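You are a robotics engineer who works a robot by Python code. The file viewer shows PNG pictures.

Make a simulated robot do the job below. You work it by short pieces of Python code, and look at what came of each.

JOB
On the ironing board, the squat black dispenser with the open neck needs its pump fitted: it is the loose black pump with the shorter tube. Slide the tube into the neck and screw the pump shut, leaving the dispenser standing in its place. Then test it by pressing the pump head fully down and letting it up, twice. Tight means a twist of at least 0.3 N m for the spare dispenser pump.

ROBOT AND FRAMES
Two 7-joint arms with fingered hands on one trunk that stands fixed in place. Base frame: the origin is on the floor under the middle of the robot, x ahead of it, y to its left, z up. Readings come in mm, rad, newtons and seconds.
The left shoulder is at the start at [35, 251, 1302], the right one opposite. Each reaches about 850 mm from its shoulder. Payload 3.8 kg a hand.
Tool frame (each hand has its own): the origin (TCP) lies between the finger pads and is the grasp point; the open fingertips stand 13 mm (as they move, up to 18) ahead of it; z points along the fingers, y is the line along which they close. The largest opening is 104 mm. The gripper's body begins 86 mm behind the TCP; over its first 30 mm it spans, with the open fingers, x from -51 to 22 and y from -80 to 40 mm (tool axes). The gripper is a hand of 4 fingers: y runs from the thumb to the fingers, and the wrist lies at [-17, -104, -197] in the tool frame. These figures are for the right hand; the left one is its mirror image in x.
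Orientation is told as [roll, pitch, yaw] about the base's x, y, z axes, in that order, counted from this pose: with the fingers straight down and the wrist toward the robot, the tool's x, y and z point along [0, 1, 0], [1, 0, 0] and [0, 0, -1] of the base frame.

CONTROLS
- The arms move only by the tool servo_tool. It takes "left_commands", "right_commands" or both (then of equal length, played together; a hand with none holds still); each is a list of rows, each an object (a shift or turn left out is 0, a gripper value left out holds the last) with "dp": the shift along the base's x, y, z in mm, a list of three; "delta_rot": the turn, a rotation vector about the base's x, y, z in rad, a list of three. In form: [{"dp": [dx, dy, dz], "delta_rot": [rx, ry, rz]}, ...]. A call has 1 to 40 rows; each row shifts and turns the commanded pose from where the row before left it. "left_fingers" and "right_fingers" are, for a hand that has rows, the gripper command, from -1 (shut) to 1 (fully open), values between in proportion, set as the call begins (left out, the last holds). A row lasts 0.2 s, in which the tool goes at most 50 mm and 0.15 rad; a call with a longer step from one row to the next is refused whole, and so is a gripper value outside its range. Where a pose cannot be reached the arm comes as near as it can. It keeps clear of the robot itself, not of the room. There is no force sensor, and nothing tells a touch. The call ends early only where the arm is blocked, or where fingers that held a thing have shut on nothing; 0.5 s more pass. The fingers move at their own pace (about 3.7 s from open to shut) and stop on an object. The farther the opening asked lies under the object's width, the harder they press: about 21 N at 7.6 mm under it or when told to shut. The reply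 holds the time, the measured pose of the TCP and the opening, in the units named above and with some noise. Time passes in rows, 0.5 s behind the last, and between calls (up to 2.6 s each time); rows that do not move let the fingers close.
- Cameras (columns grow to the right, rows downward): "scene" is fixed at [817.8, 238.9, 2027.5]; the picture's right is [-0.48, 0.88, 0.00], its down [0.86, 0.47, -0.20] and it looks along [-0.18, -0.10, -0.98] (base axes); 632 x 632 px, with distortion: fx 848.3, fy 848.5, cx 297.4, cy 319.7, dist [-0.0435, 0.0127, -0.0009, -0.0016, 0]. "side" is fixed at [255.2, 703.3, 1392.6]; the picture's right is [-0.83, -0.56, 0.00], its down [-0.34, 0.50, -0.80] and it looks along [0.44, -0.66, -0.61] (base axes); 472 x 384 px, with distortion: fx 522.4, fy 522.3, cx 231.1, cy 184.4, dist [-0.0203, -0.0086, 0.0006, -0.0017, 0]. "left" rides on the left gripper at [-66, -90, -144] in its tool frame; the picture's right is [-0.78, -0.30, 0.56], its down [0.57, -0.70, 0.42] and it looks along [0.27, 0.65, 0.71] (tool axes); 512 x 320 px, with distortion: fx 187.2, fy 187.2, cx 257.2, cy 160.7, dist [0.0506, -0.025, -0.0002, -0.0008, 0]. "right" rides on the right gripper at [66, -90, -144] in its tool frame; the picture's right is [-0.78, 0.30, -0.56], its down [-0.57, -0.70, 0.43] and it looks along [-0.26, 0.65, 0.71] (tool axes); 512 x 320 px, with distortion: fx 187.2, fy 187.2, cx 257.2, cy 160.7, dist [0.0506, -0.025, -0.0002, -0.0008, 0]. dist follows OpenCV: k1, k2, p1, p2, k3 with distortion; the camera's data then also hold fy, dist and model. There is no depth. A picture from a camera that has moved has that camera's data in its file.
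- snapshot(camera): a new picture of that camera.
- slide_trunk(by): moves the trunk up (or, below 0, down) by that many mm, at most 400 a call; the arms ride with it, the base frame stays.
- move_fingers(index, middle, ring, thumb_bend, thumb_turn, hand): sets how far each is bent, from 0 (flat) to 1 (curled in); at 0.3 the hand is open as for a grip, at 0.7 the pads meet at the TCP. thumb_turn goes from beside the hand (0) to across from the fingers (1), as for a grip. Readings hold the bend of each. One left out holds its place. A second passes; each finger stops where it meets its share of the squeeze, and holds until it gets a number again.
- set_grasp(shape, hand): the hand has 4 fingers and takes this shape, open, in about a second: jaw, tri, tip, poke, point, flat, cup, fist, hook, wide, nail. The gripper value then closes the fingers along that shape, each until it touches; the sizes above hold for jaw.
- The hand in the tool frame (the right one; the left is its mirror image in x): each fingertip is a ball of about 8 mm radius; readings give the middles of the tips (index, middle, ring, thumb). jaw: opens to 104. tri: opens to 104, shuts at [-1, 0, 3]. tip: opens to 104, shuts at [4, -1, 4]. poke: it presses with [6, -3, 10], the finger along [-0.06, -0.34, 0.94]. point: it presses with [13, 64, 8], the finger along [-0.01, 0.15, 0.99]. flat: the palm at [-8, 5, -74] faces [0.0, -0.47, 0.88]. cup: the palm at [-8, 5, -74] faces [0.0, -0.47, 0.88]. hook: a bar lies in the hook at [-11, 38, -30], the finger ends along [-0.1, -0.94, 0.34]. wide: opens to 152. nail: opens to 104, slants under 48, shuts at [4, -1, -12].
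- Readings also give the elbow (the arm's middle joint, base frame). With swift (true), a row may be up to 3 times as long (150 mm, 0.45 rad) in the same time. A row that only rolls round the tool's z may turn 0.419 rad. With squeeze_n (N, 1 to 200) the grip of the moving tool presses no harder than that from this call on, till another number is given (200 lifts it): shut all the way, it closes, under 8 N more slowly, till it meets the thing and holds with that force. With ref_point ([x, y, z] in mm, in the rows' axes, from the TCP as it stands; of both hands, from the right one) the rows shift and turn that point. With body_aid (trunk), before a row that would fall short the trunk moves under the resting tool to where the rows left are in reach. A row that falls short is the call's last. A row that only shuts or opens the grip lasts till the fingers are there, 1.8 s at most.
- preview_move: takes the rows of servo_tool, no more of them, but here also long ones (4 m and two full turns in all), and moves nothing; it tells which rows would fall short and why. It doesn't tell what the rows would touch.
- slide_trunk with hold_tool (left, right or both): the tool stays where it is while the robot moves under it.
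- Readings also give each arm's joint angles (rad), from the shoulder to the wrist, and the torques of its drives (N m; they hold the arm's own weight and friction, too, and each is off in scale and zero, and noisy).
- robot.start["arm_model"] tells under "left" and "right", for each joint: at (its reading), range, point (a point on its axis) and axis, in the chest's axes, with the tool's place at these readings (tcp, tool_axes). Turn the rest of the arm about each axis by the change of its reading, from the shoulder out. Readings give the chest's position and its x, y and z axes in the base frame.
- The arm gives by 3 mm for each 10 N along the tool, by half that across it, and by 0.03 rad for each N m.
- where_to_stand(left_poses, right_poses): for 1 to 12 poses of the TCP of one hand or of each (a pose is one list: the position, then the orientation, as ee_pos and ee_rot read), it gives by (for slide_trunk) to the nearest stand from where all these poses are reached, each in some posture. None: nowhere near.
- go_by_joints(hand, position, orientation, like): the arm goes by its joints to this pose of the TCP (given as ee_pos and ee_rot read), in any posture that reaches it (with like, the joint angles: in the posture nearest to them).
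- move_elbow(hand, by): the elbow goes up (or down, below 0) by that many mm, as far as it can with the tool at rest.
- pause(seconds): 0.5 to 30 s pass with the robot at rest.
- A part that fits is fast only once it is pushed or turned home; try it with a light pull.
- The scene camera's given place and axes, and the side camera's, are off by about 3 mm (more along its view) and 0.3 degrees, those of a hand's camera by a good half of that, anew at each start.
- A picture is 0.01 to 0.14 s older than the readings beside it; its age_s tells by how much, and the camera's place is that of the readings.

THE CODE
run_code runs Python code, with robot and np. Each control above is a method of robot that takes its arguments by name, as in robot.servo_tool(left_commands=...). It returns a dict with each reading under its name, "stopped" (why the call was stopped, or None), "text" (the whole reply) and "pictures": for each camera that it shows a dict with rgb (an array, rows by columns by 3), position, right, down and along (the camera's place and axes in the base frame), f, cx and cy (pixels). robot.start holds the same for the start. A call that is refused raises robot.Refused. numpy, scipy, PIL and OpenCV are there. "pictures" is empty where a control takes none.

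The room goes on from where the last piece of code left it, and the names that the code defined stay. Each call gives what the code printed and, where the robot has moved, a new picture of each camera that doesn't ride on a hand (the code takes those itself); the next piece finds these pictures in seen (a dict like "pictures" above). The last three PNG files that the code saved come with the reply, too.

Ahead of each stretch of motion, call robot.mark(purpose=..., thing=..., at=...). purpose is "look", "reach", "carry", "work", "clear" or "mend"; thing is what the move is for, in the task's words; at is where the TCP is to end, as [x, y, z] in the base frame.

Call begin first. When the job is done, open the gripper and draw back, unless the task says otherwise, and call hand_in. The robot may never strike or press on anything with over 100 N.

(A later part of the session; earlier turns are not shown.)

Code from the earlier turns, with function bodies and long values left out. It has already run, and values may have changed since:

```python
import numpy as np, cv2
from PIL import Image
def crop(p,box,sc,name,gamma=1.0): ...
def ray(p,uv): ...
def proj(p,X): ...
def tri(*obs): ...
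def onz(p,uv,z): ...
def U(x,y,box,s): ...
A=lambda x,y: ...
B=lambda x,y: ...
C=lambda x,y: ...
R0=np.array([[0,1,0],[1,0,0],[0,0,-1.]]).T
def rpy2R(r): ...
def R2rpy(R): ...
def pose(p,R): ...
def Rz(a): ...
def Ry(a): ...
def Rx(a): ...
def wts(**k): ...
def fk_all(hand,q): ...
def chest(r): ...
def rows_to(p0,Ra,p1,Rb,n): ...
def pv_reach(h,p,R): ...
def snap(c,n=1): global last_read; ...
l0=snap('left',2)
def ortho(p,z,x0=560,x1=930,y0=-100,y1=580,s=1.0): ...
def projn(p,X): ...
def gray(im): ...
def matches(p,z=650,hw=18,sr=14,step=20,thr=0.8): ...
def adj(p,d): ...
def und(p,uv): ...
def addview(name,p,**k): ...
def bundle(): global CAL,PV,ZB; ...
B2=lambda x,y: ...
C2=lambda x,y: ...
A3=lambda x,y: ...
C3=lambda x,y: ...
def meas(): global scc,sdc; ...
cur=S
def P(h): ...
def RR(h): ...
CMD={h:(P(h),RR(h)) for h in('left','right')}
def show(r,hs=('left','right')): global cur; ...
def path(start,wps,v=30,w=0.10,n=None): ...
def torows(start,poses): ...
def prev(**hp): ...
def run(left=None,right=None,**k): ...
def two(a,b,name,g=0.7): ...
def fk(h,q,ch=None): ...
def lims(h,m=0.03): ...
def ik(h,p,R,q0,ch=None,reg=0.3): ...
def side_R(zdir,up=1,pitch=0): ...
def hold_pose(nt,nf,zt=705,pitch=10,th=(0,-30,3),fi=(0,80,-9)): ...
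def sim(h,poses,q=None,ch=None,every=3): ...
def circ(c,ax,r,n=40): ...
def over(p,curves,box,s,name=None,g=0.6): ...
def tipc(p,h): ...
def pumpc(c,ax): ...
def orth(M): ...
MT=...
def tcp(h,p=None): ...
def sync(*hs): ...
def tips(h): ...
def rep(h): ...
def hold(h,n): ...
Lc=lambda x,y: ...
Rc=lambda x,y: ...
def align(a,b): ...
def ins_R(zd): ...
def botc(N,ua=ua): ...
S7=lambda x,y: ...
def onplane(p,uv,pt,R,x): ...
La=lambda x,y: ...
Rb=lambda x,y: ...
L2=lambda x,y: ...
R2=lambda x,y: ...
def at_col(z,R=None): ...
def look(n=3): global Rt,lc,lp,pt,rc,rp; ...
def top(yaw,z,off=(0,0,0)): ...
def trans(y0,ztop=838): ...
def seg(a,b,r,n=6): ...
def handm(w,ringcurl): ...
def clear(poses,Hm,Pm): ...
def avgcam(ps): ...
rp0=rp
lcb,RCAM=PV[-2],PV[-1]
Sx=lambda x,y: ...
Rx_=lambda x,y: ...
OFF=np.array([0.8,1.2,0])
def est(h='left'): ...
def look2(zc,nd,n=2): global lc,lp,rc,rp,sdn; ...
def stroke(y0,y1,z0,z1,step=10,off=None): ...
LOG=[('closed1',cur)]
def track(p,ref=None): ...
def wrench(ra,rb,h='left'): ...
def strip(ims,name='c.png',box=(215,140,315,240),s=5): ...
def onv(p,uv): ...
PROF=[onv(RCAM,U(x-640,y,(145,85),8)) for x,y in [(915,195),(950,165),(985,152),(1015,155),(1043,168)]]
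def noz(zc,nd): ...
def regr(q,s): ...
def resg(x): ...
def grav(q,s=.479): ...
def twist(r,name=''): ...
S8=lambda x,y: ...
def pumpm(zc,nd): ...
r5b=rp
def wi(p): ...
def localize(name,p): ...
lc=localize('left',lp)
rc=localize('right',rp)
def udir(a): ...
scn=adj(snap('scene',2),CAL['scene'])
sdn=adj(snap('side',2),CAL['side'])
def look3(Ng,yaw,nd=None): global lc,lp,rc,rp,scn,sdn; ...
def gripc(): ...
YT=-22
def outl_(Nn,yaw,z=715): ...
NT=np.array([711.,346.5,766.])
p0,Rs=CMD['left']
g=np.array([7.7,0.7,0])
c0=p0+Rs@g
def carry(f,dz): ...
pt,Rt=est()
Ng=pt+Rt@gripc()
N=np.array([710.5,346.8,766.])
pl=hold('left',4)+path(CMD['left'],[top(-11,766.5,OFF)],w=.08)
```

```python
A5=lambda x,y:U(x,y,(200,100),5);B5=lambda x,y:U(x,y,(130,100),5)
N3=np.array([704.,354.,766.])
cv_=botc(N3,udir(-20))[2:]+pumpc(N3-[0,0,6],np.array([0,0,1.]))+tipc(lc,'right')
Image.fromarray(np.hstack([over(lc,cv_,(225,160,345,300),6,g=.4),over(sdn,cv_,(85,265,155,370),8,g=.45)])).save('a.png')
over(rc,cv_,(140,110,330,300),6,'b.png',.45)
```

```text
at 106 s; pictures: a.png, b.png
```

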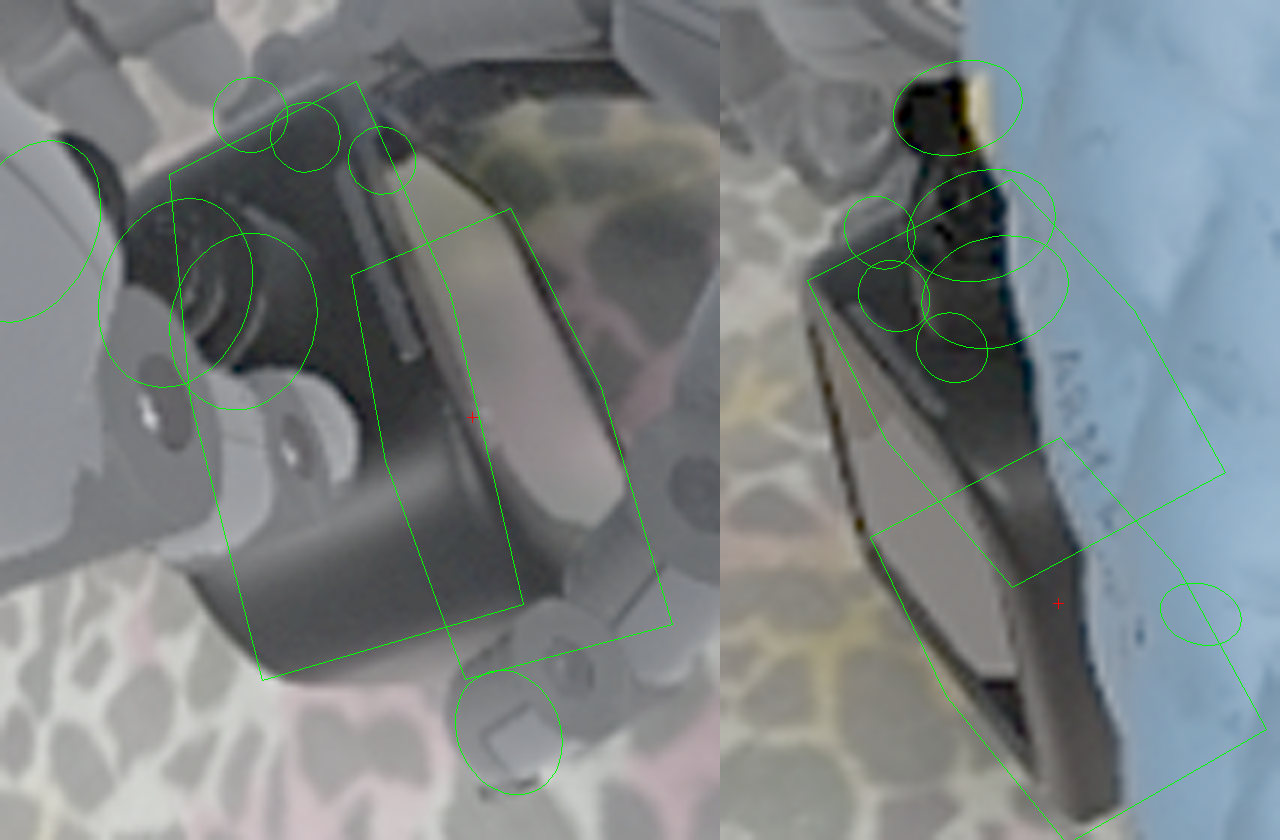

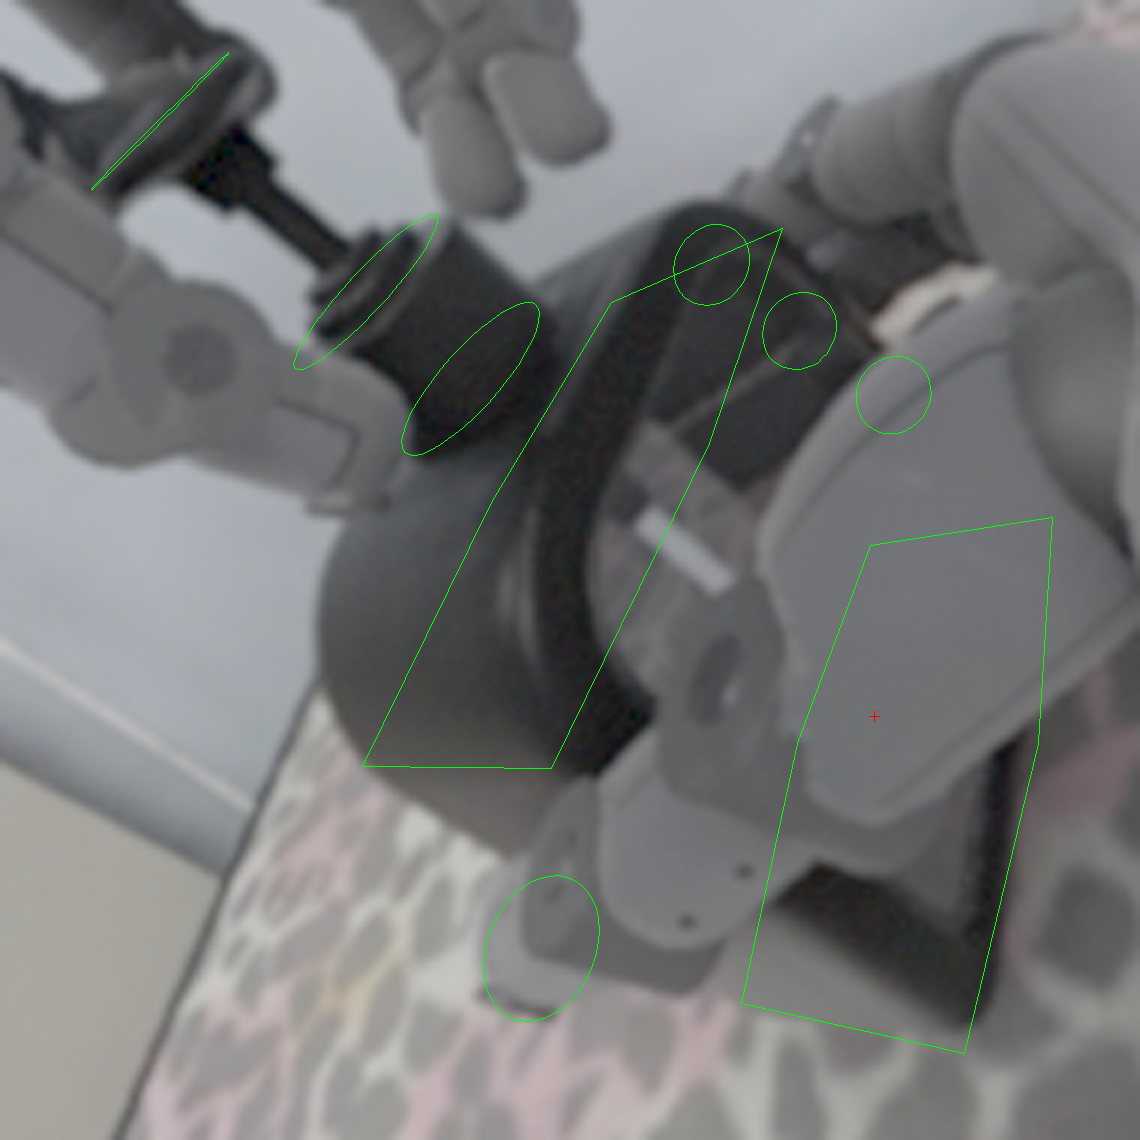

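```python
print(tri((lc,U(183,292,(225,160),6)),(rc,U(375,298,(140,110),6))))
N=np.array([705.,353.3,766.]);OFF=np.array([0.2,0.8,0]);r6pre=rp;RC6=rc
CMD['left']=(np.array([708.0,346.4,766.0]),CMD['left'][1])
robot.mark(purpose='work',thing='screw the pump tight',at=[705,353,766])
run(left=path(CMD['left'],[top(-11,766,OFF)],n=3));rep('left');twist(cur)
run(left=hold('left',8),left_fingers=-1,squeeze_n=200);LOG.append(('closed6',cur));rep('left');twist(cur);gripc()
r6c=snap('right',3)
if 16<cur['left_width']<30:
    run(left=stroke(-11,-33,766,766,step=5));rep('left');LOG.append(('6a',cur));twist(cur);gripc()
print(cur['right_fingertips'],cur['right_joint torques'])
look3(N,-20,104);r6a=rp
```

```text
(array([703.2, 353.4, 768.2]), [0.1, 0.1])
t 107.0 stopped None
left [704.1, 353.5, 765.6] [  0.    0.2 -11. ] w 47.0 q [2.234, 1.134, -1.391, 1.74, 1.429, -1.297, 0.435] elbow [355.5, 530.9, 873.7] 
   bend [0.52, 0.52, 0.95, 0.52, 1.0] tips [[-10.5, 31.2, 4.5], [11.5, 31.2, 4.0], [30.5, -6.9, -54.1], [0.2, -31.1, 2.9]] tq [11.07, -2.25, 10.5, -0.29, -0.35, 0.59, 0.06]
chest [183.4, 3.0, 847.7] [0.4794, 0.0018, 0.8776] [0.0, 756.0]
  * left joints allow a turn about the tool's z of [1.745, -2.618]
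left err [-0.1  0.2 -0.4] [ 0.03  0.17 -0.  ]
left cam tcp [704.7 355.1 764.3] err [ 0.5  1.9 -1.7] [ 0.13  0.28 -0.06]
 d [-0.18 -0.37  0.45  0.28 -0.04 -0.08  0.  ] F tool [-0.1 -0.3 -0.2] T [ 0.007  0.026 -0.019] sd Tz 0.034
t 110.0 stopped None
left [704.1, 353.3, 765.5] [  0.    0.2 -11. ] w 22.4 q [2.234, 1.134, -1.391, 1.74, 1.429, -1.297, 0.436] elbow [355.7, 532.3, 873.1] 
   bend [0.63, 0.63, 1.0, 0.6, 1.0] tips [[-8.0, 16.4, 3.6], [10.7, 18.3, 2.6], [30.0, -4.9, -63.5], [-1.2, -22.5, 3.3]] tq [11.32, -1.63, 10.31, -0.26, -0.4, 0.59, 0.02]
chest [183.4, 3.0, 847.7] [0.4794, 0.0018, 0.8776] [0.0, 756.0]
  * left joints allow a turn about the tool's z of [1.745, -2.618]
left err [-0.1  0.  -0.5] [ 0.03  0.17 -0.  ]
left cam tcp [704.7 355.  764.3] err [ 0.6  1.7 -1.7] [ 0.11  0.29 -0.01]
 d [ 0.07  0.25  0.26  0.31 -0.09 -0.08 -0.04] F tool [ 0.3 -0.6 -0.4] T [-0.026  0.018  0.016] sd Tz 0.034
grip centre [ 3.3 -1.7] 21.3
t 111.9 stopped None
left [704.9, 353.5, 767.2] [  0.1   0.1 -32.5] w 20.9 q [2.211, 1.121, -1.367, 1.595, 1.689, -1.257, -0.077] elbow [359.8, 528.2, 871.9] 
   bend [0.63, 0.63, 1.0, 0.6, 0.99] tips [[-8.0, 16.4, 3.6], [10.9, 16.8, 2.8], [29.8, -4.0, -64.9], [-3.3, -20.8, 2.6]] tq [11.32, -2.98, 10.36, 0.12, 0.57, 0.67, -0.09]
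chest [183.6, 3.0, 847.3] [0.48, 0.0018, 0.8773] [0.0, 756.0]
  * left joints allow a turn about the tool's z of [1.396, -2.967]
left err [ 0.7 -0.1  1.2] [0.11 0.07 0.51]
left cam tcp [706.  353.4 765.7] err [ 1.8 -0.2 -0.3] [0.02 0.06 0.25]
 d [-0.25 -1.27  0.33  0.49  0.4  -0.03 -0.15] F tool [-1.4  0.4 -0. ] T [ 0.035 -0.004  0.257] sd Tz 0.034
grip centre [ 1.8 -1.3] 20.2
[[11.8, 51.7, 2.8], [-11.1, 52.0, 5.4], [-33.9, 49.8, 0.5], [1.1, -59.3, 1.3]] [14.99, -5.02, 6.25, 2.85, -0.69, 0.79, -0.14]
left 218 [ 0.5 -0.2 -0.2 -0.1 -0.4 -0.4] tcp [705.7 353.1 765.7]
right 38 [-0.7  0.9  0.8 -1.7  1.5  1.6] tcp [705.3 349.9 706.6]
at 112 s; pictures: scene, side, a.png, b.png, c.png
```

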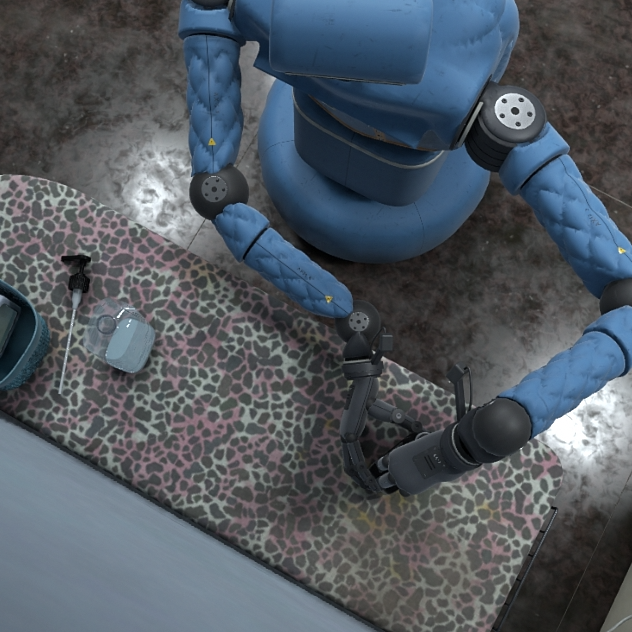

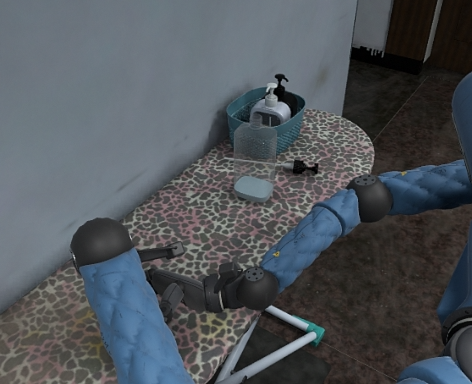

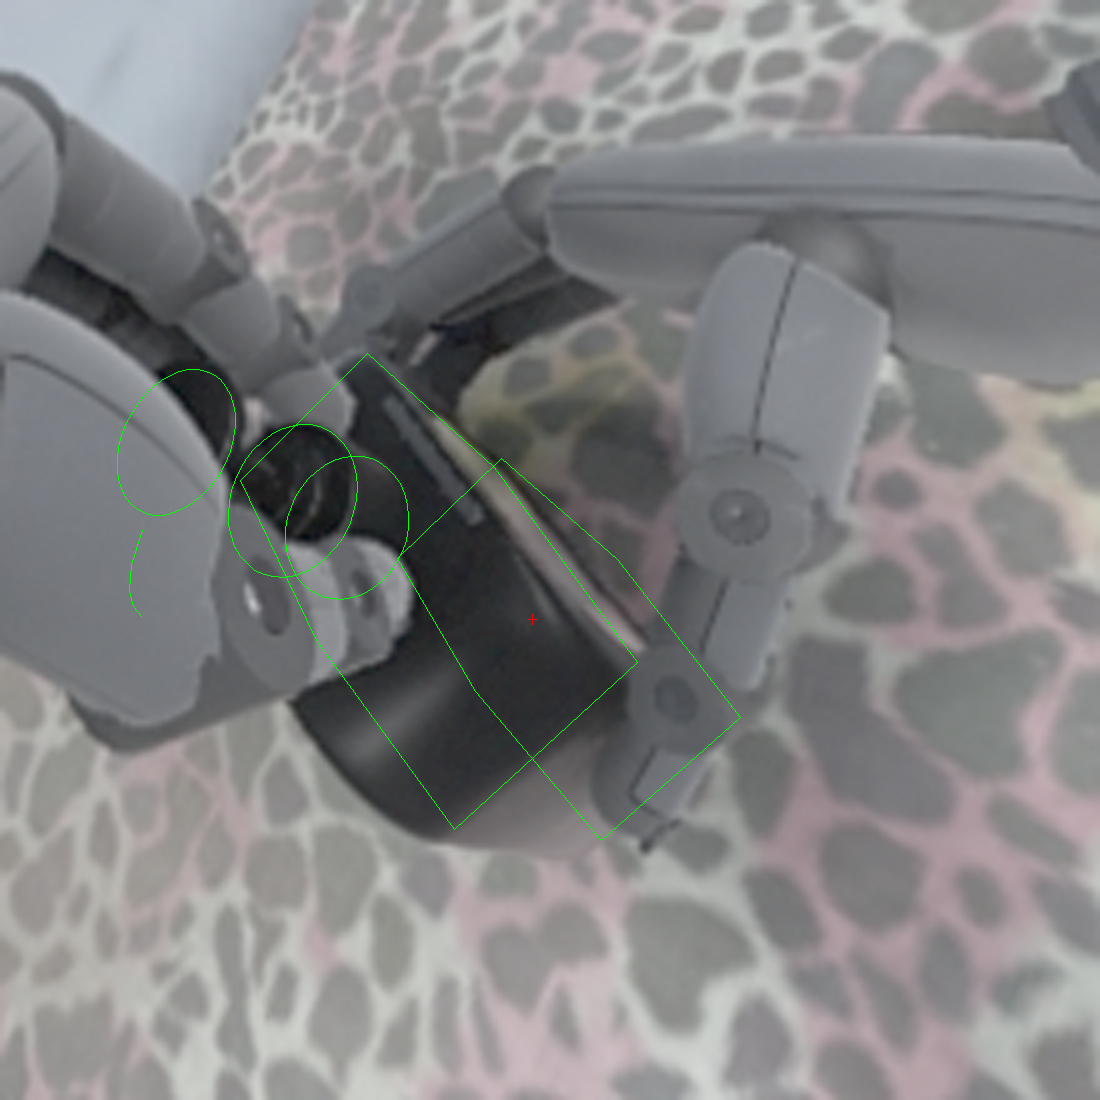

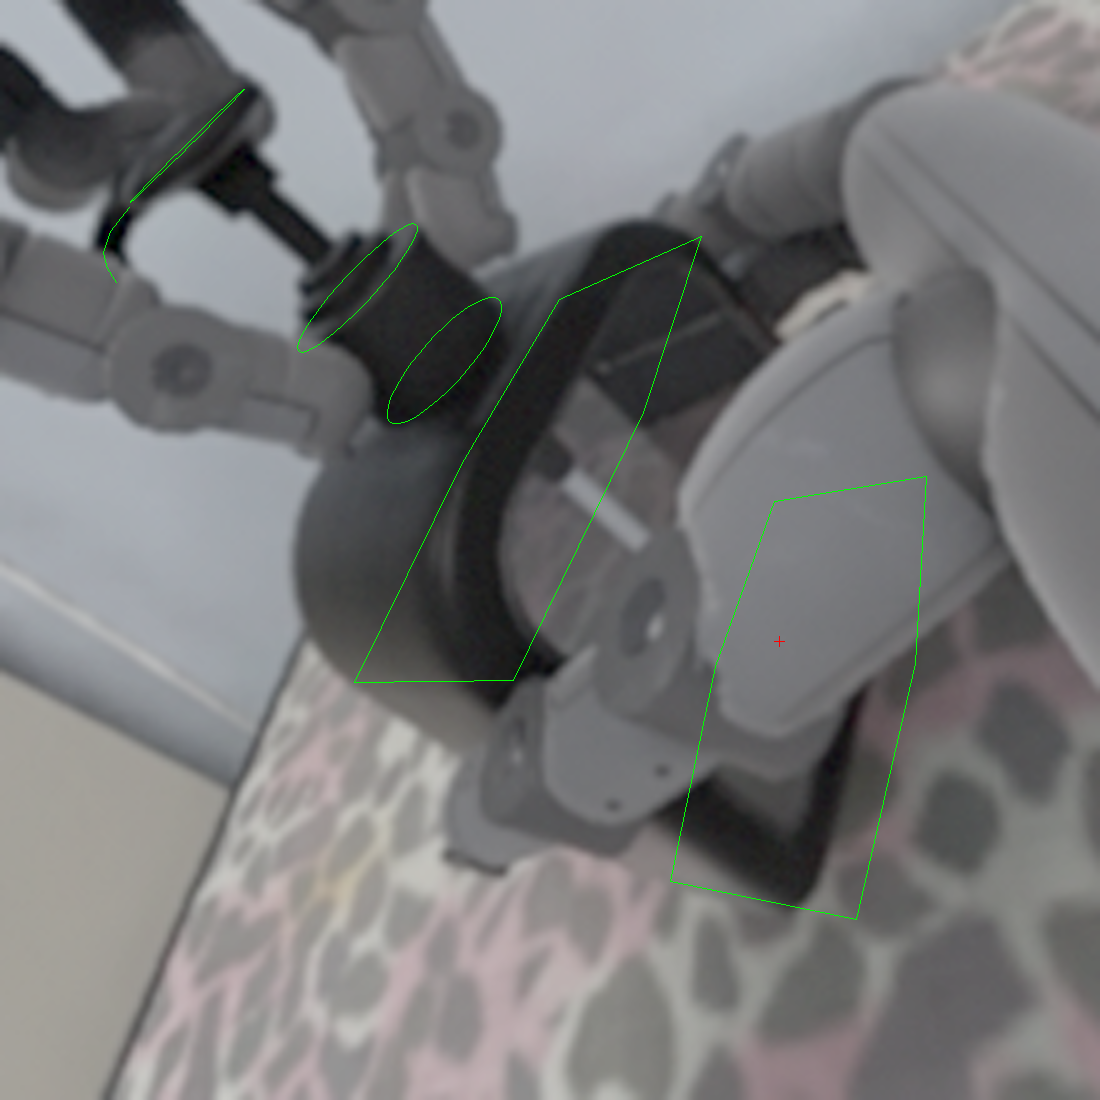

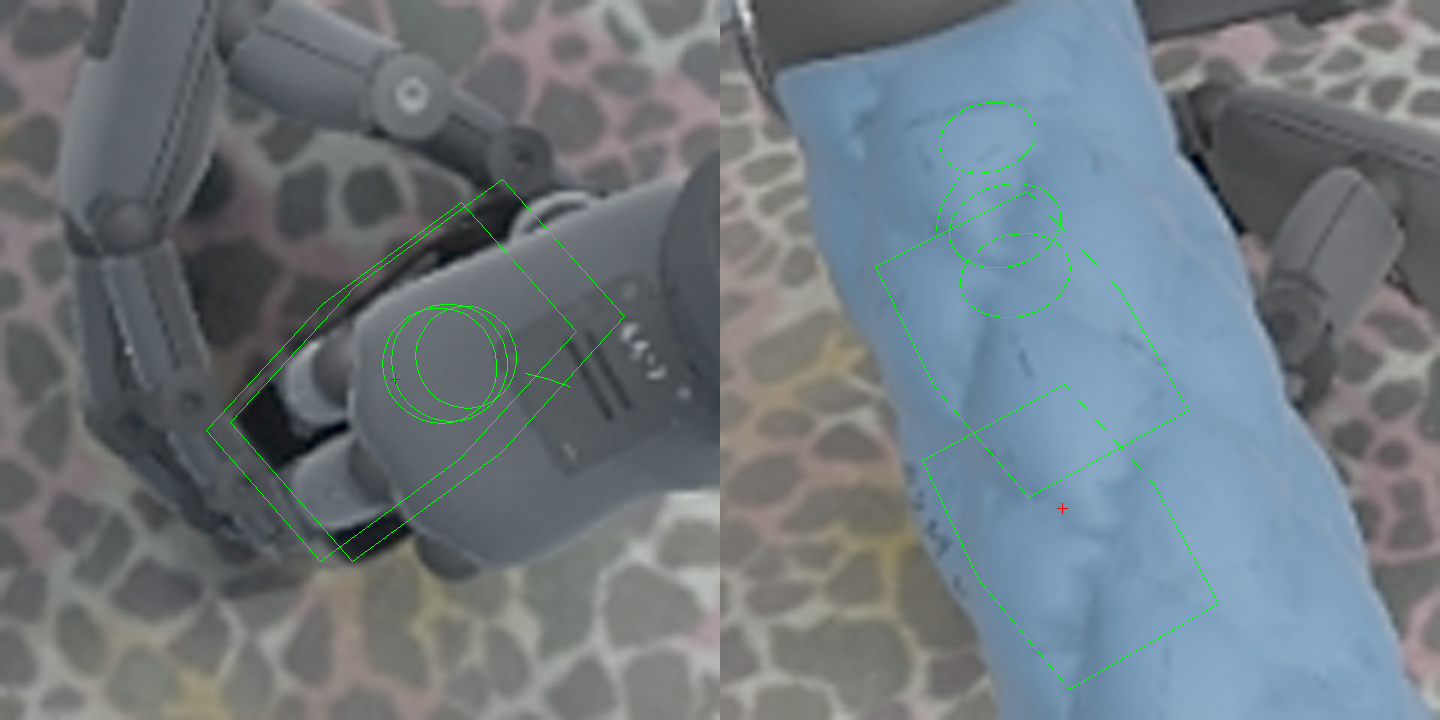

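```python
def wi6(p): q=dict(RC6);q['rgb']=p['rgb'];return q
def nz(c,a): return [np.array(c)+r*udir(a)+[0,0,z] for r,z in PROF]
Image.fromarray(np.hstack([over(wi6(p),[nz([704.5,353.5,759.5],a) for a in (90,100,110,120)],(135,105,200,170),8,g=.45) for p in (r6pre,r6c,r6a)])).save('a.png')
Image.fromarray(np.hstack([over(wi6(p),[],(180,125,320,295),4,g=.45) for p in (rp0,r5b,r6a)])).save('b.png')
```

```text
at 112 s; pictures: a.png, b.png
```

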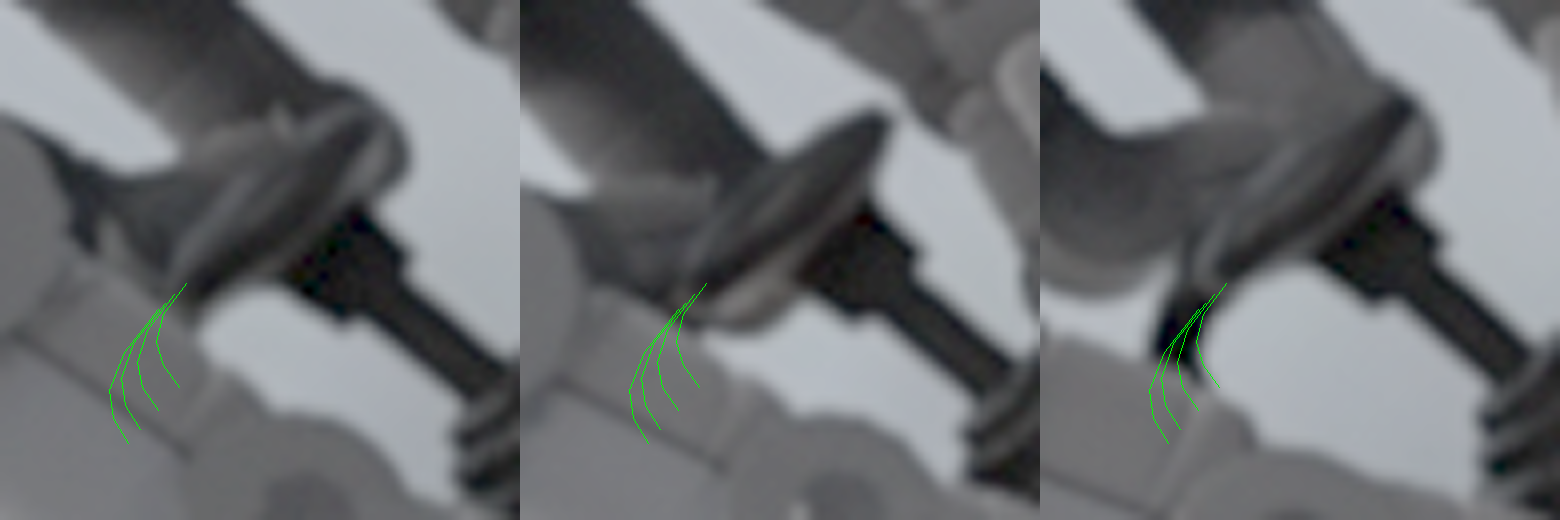

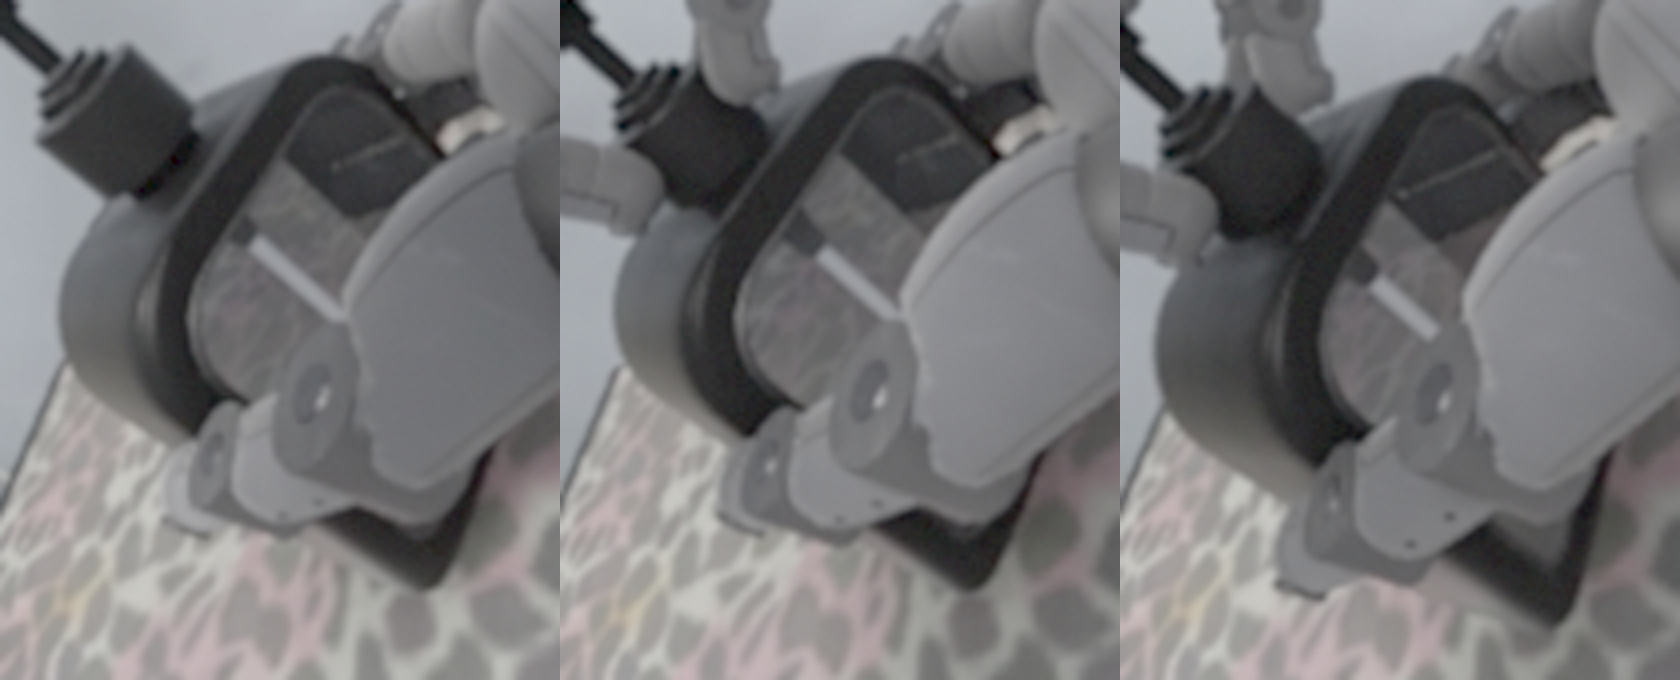

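```python
def camfrom(h,p,yaw):
    R=Rz(yaw)@R0;q=dict(l0);q['position']=np.array(p)+R@MT[h][0];q['right'],q['down'],q['along']=(R@MT[h][1]).T;return adj(q,CAL[h])
def byaw(cam,a,b):
    A_,B_=onz(cam,a,746.3),onz(cam,b,746.3);d=A_-B_;y=np.degrees(np.arctan2(d[1],d[0]));return round(y,1),((A_+B_)/2+23.2*udir(y+90)).round(1)[:2],np.linalg.norm(d).round(1)
A6=lambda x,y:U(x-600,y,(225,140),5)
print('pre5',byaw(camfrom('left',[715,354.3,766],-8.5),A6(916,221),A6(928,400)))
print('5a',byaw(camfrom('left',[714.7,355.6,765.6],-31.5),A6(889,192),A6(955,340)))
print('5b',byaw(camfrom('left',[713.6,354.4,766.4],-45.2),A6(842,190),A6(938,312)))
print('m0',byaw(camfrom('left',[714.2,355.2,765],-58.35),A5(378,400),A5(446,553)))
print('m1',byaw(camfrom('left',[707.3,340.4,765.4],-27.45),A5(362,403),A5(447,538)))
print('pre6',byaw(camfrom('left',[708.2,346.2,765.8],-11),A5(410,437),A5(467,600)))
print('6a',byaw(lc,A5(388,400),A5(478,522)))
HP=[(0,46),(7,45.4),(12.6,43.6),(13.2,42),(12.5,40.8),(6,39),(5,31.5),(2.7,31),(2.7,18)]
def render(cam,c,th,box,s=8):
    im=np.zeros(((box[3]-box[1])*s,(box[2]-box[0])*s),np.uint8)
    def fill(pts):
        uv=((projn(cam,pts)-box[:2]+.5)*s-.5)*16;cv2.fillConvexPoly(im,cv2.convexHull(uv.round().astype(np.int32)),255,cv2.LINE_AA,4)
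    for (r1,z1),(r2,z2) in zip(HP,HP[1:]): fill(np.vstack([circ(c+[0,0,z1],[0,0,1],r1,24),circ(c+[0,0,z2],[0,0,1],r2,24)]))
    q=[c+10*udir(th)+[0,0,42.7]]+nz(c,th)
    for a,b in zip(q,q[1:]): fill(np.vstack([circ(a,b-a,2.2,12),circ(b,b-a,2.2,12)]))
    return cv2.GaussianBlur(cv2.resize(im.astype(np.float32)/255,None,fx=1/s,fy=1/s,interpolation=cv2.INTER_AREA),(0,0),.6)
def fitnoz(p,cam,c,th0,excl=()):
    c=np.array(c,float);u=projn(cam,[c+[0,0,36]])[0].round().astype(int);box=np.r_[u-[30,22],u+[18,26]]
    g=gray(p['rgb'])[box[1]:box[3],box[0]:box[2]];bg=np.percentile(g,92)
    obs=np.clip((bg-g)/(bg-22),0,1)
    v=c-cam['position'];lat=np.cross(v,[0,0,1]);lat/=np.linalg.norm(lat)
    near=cv2.dilate((g>.88*bg).astype(np.uint8),np.ones((5,5),np.uint8))>0
    hand=cv2.dilate(cv2.erode(((g<.7*bg)&(cv2.dilate(render(cam,c,th0,box),np.ones((5,5)))<.3)).astype(np.uint8),np.ones((2,2),np.uint8)),np.ones((7,7),np.uint8))>0
    m=near&~hand
    f=lambda x:(render(cam,c+x[0]*lat+[0,0,x[1]],th0+x[2]*4,box)-obs)[m]
    x=np.zeros(3)
    for it in range(12):
        r=f(x);J=np.array([(f(x+e*.25)-f(x-e*.25))/.5 for e in np.eye(3)]).T;w=1/(1+(r/.25)**2);x-=np.linalg.lstsq(J*w[:,None],r*w,rcond=None)[0]
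    M=render(cam,c+x[0]*lat+[0,0,x[1]],th0+x[2]*4,box);print('lat,z',x[:2].round(2),'nozzle',round(th0+x[2]*4,1))
    return cv2.resize((np.dstack([M,obs,m*.5])*255).astype(np.uint8),None,fx=10,fy=10,interpolation=cv2.INTER_CUBIC)
Image.fromarray(np.hstack([fitnoz(rp0,RCAM,[716,355,764.3],-89),fitnoz(r5b,RCAM,[716,355,760],96),fitnoz(r6a,rc,[705.5,354.5,760],103)])).save('a.png')
```

```text
pre5 (np.float64(-31.0), array([717.3, 355.8]), np.float64(35.0))
5a (np.float64(-33.9), array([716.4, 354.3]), np.float64(34.6))
5b (np.float64(-33.8), array([719.4, 354.8]), np.float64(36.1))
m0 (np.float64(-59.4), array([722.1, 355.8]), np.float64(36.6))
m1 (np.float64(-20.7), array([713.4, 346.3]), np.float64(36.1))
pre6 (np.float64(-17.1), array([704.8, 352.8]), np.float64(34.6))
6a (np.float64(-23.3), array([706.6, 354.6]), np.float64(33.9))
lat,z [-0.65  0.3 ] nozzle -82.4
lat,z [-0.05 -0.53] nozzle 97.8
lat,z [0.57 0.05] nozzle 101.7
at 112 s; pictures: a.png
```

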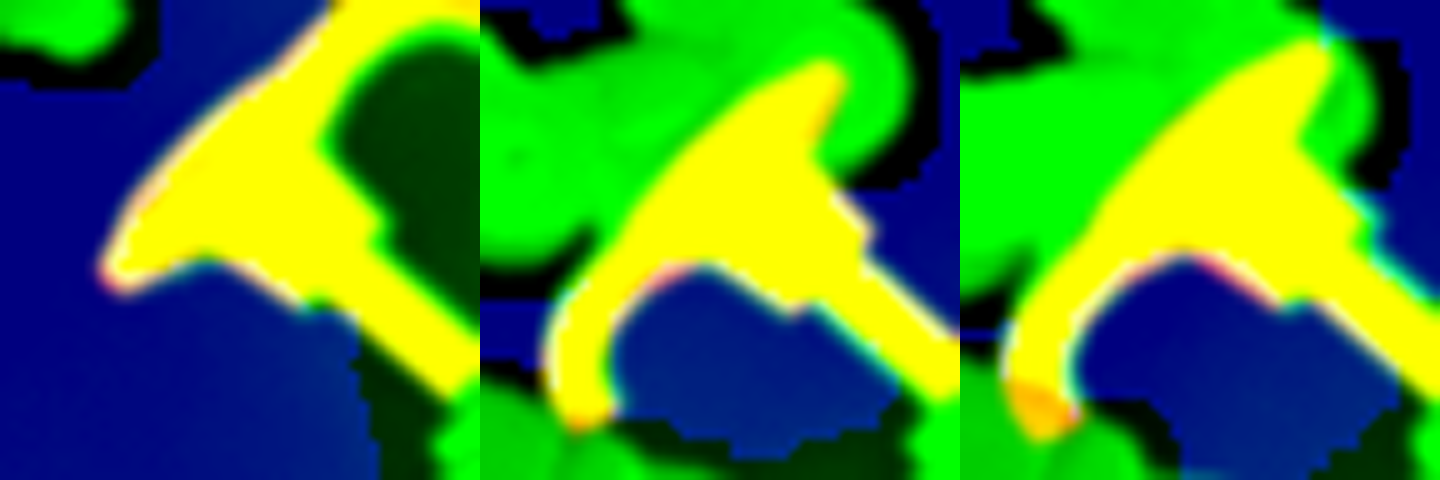

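```python
run(left=stroke(-33,-41,766,766,step=4));rep('left');LOG.append(('6b',cur));twist(cur);gripc()
print(cur['right_fingertips'],cur['right_joint torques'])
look3(np.array([706.5,354.6,766]),-24,101);r6b=rp
fitnoz(r6b,rc,[706.5,354.5,760],100);
```

```text
t 113.2 stopped None
left [704.5, 355.1, 769.0] [  0.2   0.2 -40.9] w 21.6 q [2.19, 1.101, -1.337, 1.527, 1.778, -1.293, -0.271] elbow [367.7, 525.6, 870.5] 
   bend [0.65, 0.63, 1.0, 0.6, 1.0] tips [[-8.0, 14.6, 4.5], [11.1, 18.0, 2.4], [29.8, -4.0, -64.9], [1.9, -21.9, 1.9]] tq [11.22, -4.48, 9.39, 0.85, 1.11, 1.11, 0.04]
chest [183.5, 2.9, 847.4] [0.4798, 0.0016, 0.8774] [0.0, 756.0]
  * left joints allow a turn about the tool's z of [1.222, -3.142]
left err [0.2 1.4 3. ] [0.28 0.06 0.09]
left cam tcp [705.  355.1 766.5] err [0.7 1.4 0.5] [0.26 0.02 0.13]
 d [-0.58 -2.97 -0.53  1.1   0.77  0.45 -0.02] F tool [-2.6  4.4  1.8] T [ 0.021 -0.008  0.193] sd Tz 0.034
grip centre [ 4.7 -1.5] 20.6
[[11.0, 47.1, 4.2], [-11.6, 47.6, 4.8], [-33.9, 49.8, 0.5], [-0.7, -55.3, 2.2]] [14.03, -9.72, 5.93, 5.07, -0.69, 1.93, -0.23]
left 221 [-0.  -0.3 -0.4  1.8  0.8  0.3] tcp [704.8 354.5 767. ]
right 16 [ 0.3  1.8  0.1 -1.7  0.4 -1.2] tcp [708.3 347.2 706.6]
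lat,z [-0.97  1.48] nozzle 90.0
at 113 s; pictures: scene, side, a.png, b.png, c.png
```

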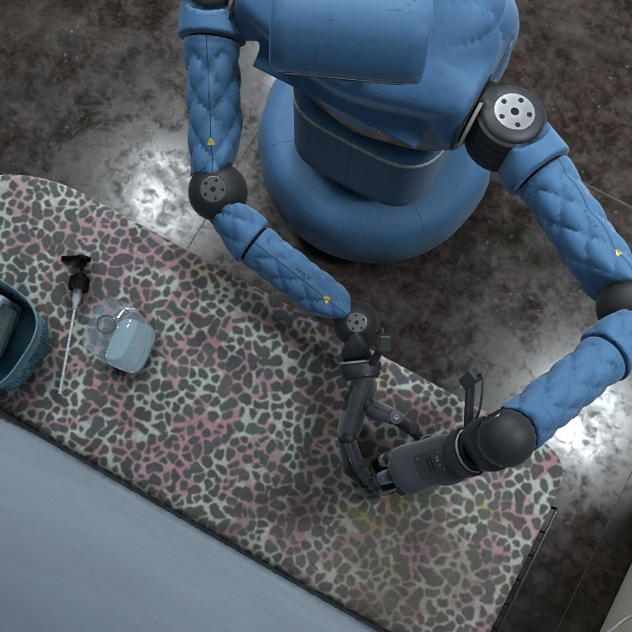

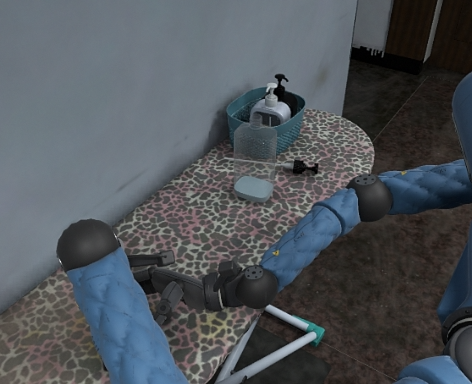

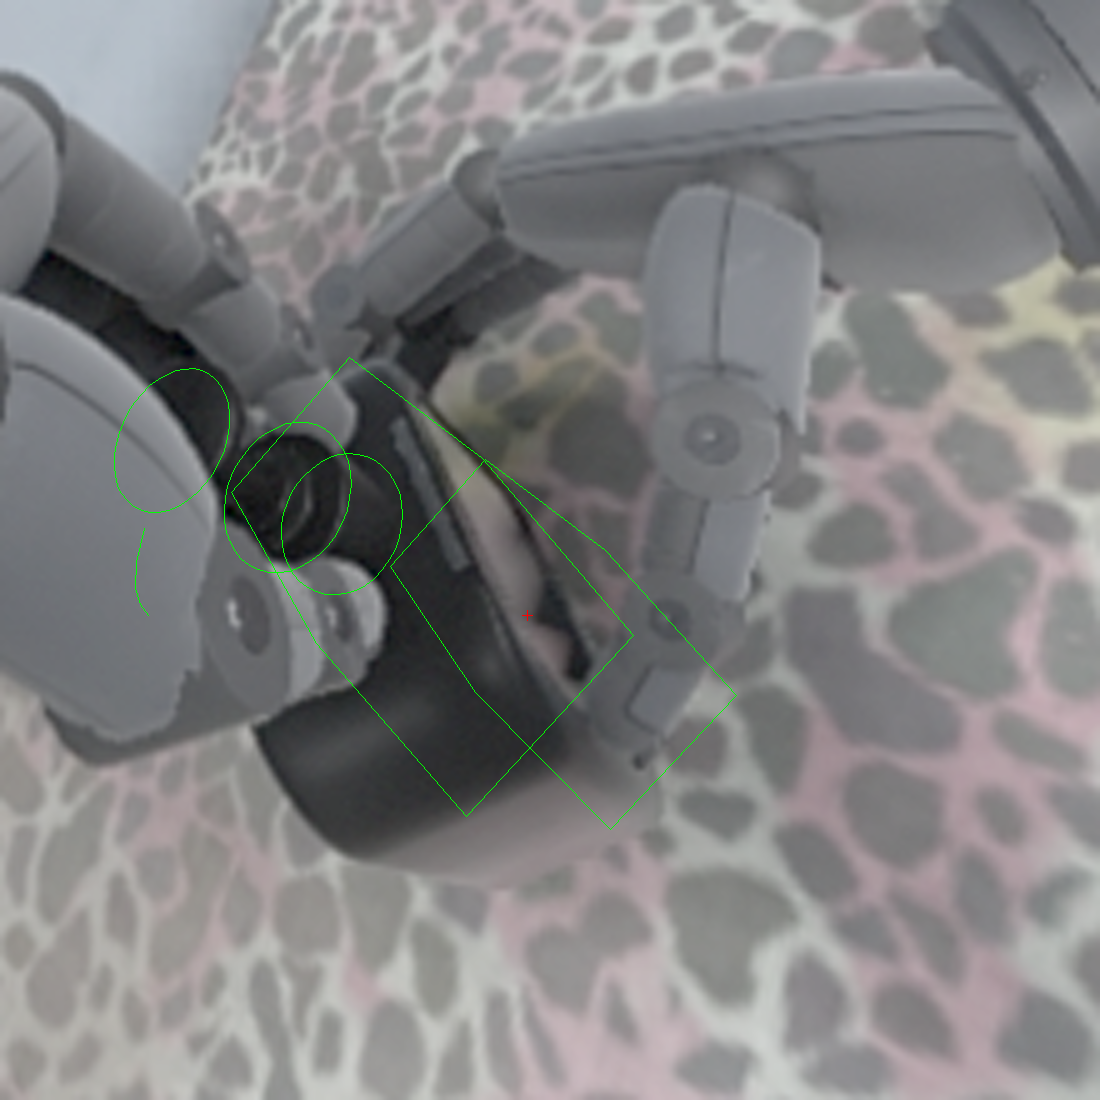

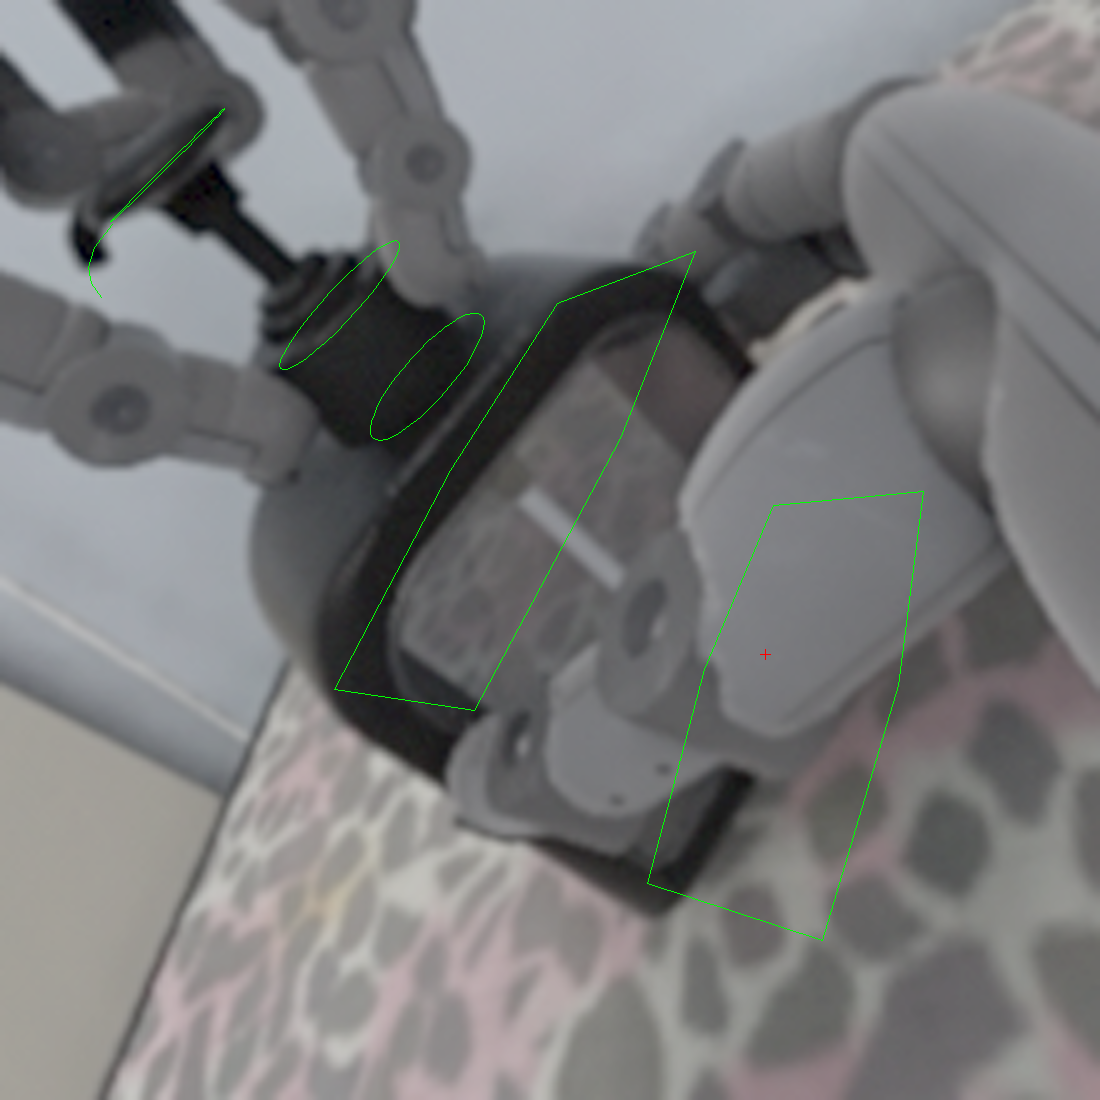

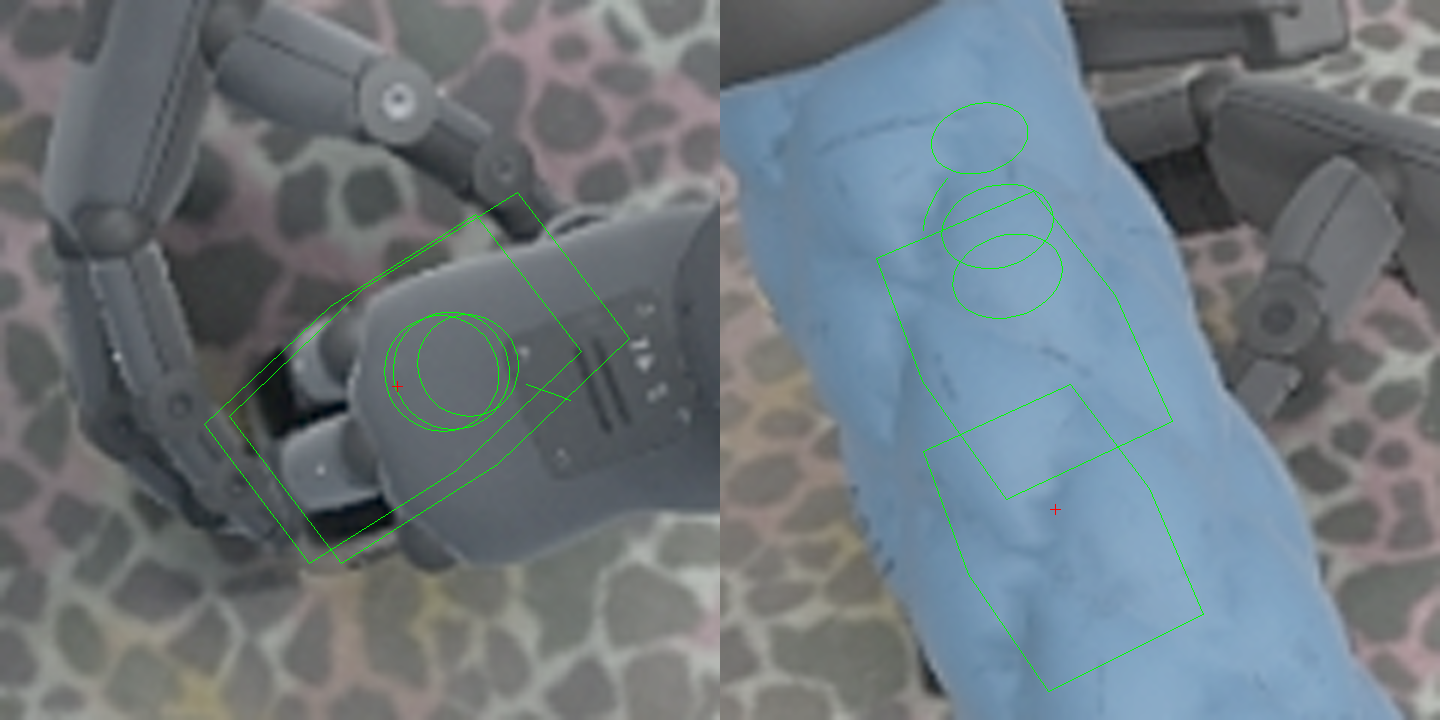

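```python
print(cur['right_bend'])
robot.mark(purpose='mend',thing='squat black dispenser, turned in the hand',at=[721,351,766])
show(robot.move_fingers(index=0.1,middle=0.1,ring=0.1,thumb_bend=0.39,hand='right'));twist(cur);rep('left');LOG.append(('m2',cur))
pt,Rt=est();g=gripc();Ng=pt+Rt@g;Ng[2]=766;print(Ng)
look3(Ng,-42,88);rm2=rp
```

```text
[0.39, 0.39, 0.38, 0.4, 0.98]
t 114.6 stopped None
left [705.5, 353.0, 767.7] [  0.1   0.1 -41.3] w 21.2 q [2.189, 1.1, -1.337, 1.525, 1.782, -1.29, -0.276] elbow [365.9, 524.7, 871.0] 
   bend [0.64, 0.62, 1.0, 0.6, 1.0] tips [[-7.1, 16.1, 3.3], [10.5, 18.7, 3.3], [29.8, -4.0, -64.9], [1.5, -21.2, 2.3]] tq [11.66, -1.28, 10.34, 0.21, 0.41, 0.63, 0.11]
right [704.4, 350.0, 706.9] [ 79.    0.1 -16.6] w 123.8 q [1.801, -0.403, -1.62, 1.0, -0.11, -0.791, 2.995] elbow [469.8, -97.0, 766.6] 
   bend [0.13, 0.15, 0.12, 0.35, 0.98] tips [[14.7, 83.6, -12.2], [-11.0, 84.6, -3.0], [-36.7, 83.5, -11.8], [0.8, -53.8, 2.4]] tq [14.9, -3.89, 6.83, 1.84, -0.83, 0.07, -0.06]
chest [183.7, 3.1, 847.3] [0.4801, 0.0018, 0.8772] [0.0, 756.0]
 d [-0.16  0.22  0.42  0.45  0.07 -0.03  0.05] F tool [-0.6 -0.3 -0.3] T [-0.01   0.014 -0.05 ] sd Tz 0.034
left cam tcp [705.3 353.5 765.9] err [ 1.  -0.2 -0.1] [ 0.08  0.1  -0.43]
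grip centre [ 4.4 -0.9] 20.5
[707.64366706 357.15327435 766.        ]
left 228 [ 0.2 -0.5  0.2  0.6 -1.3 -0.8] tcp [705.5 353.  765.9]
right 65 [-0.3  0.5  1.9  0.4  1.7  0. ] tcp [705.2 350.3 706.6]
at 115 s; pictures: scene, side, a.png, b.png, c.png
```

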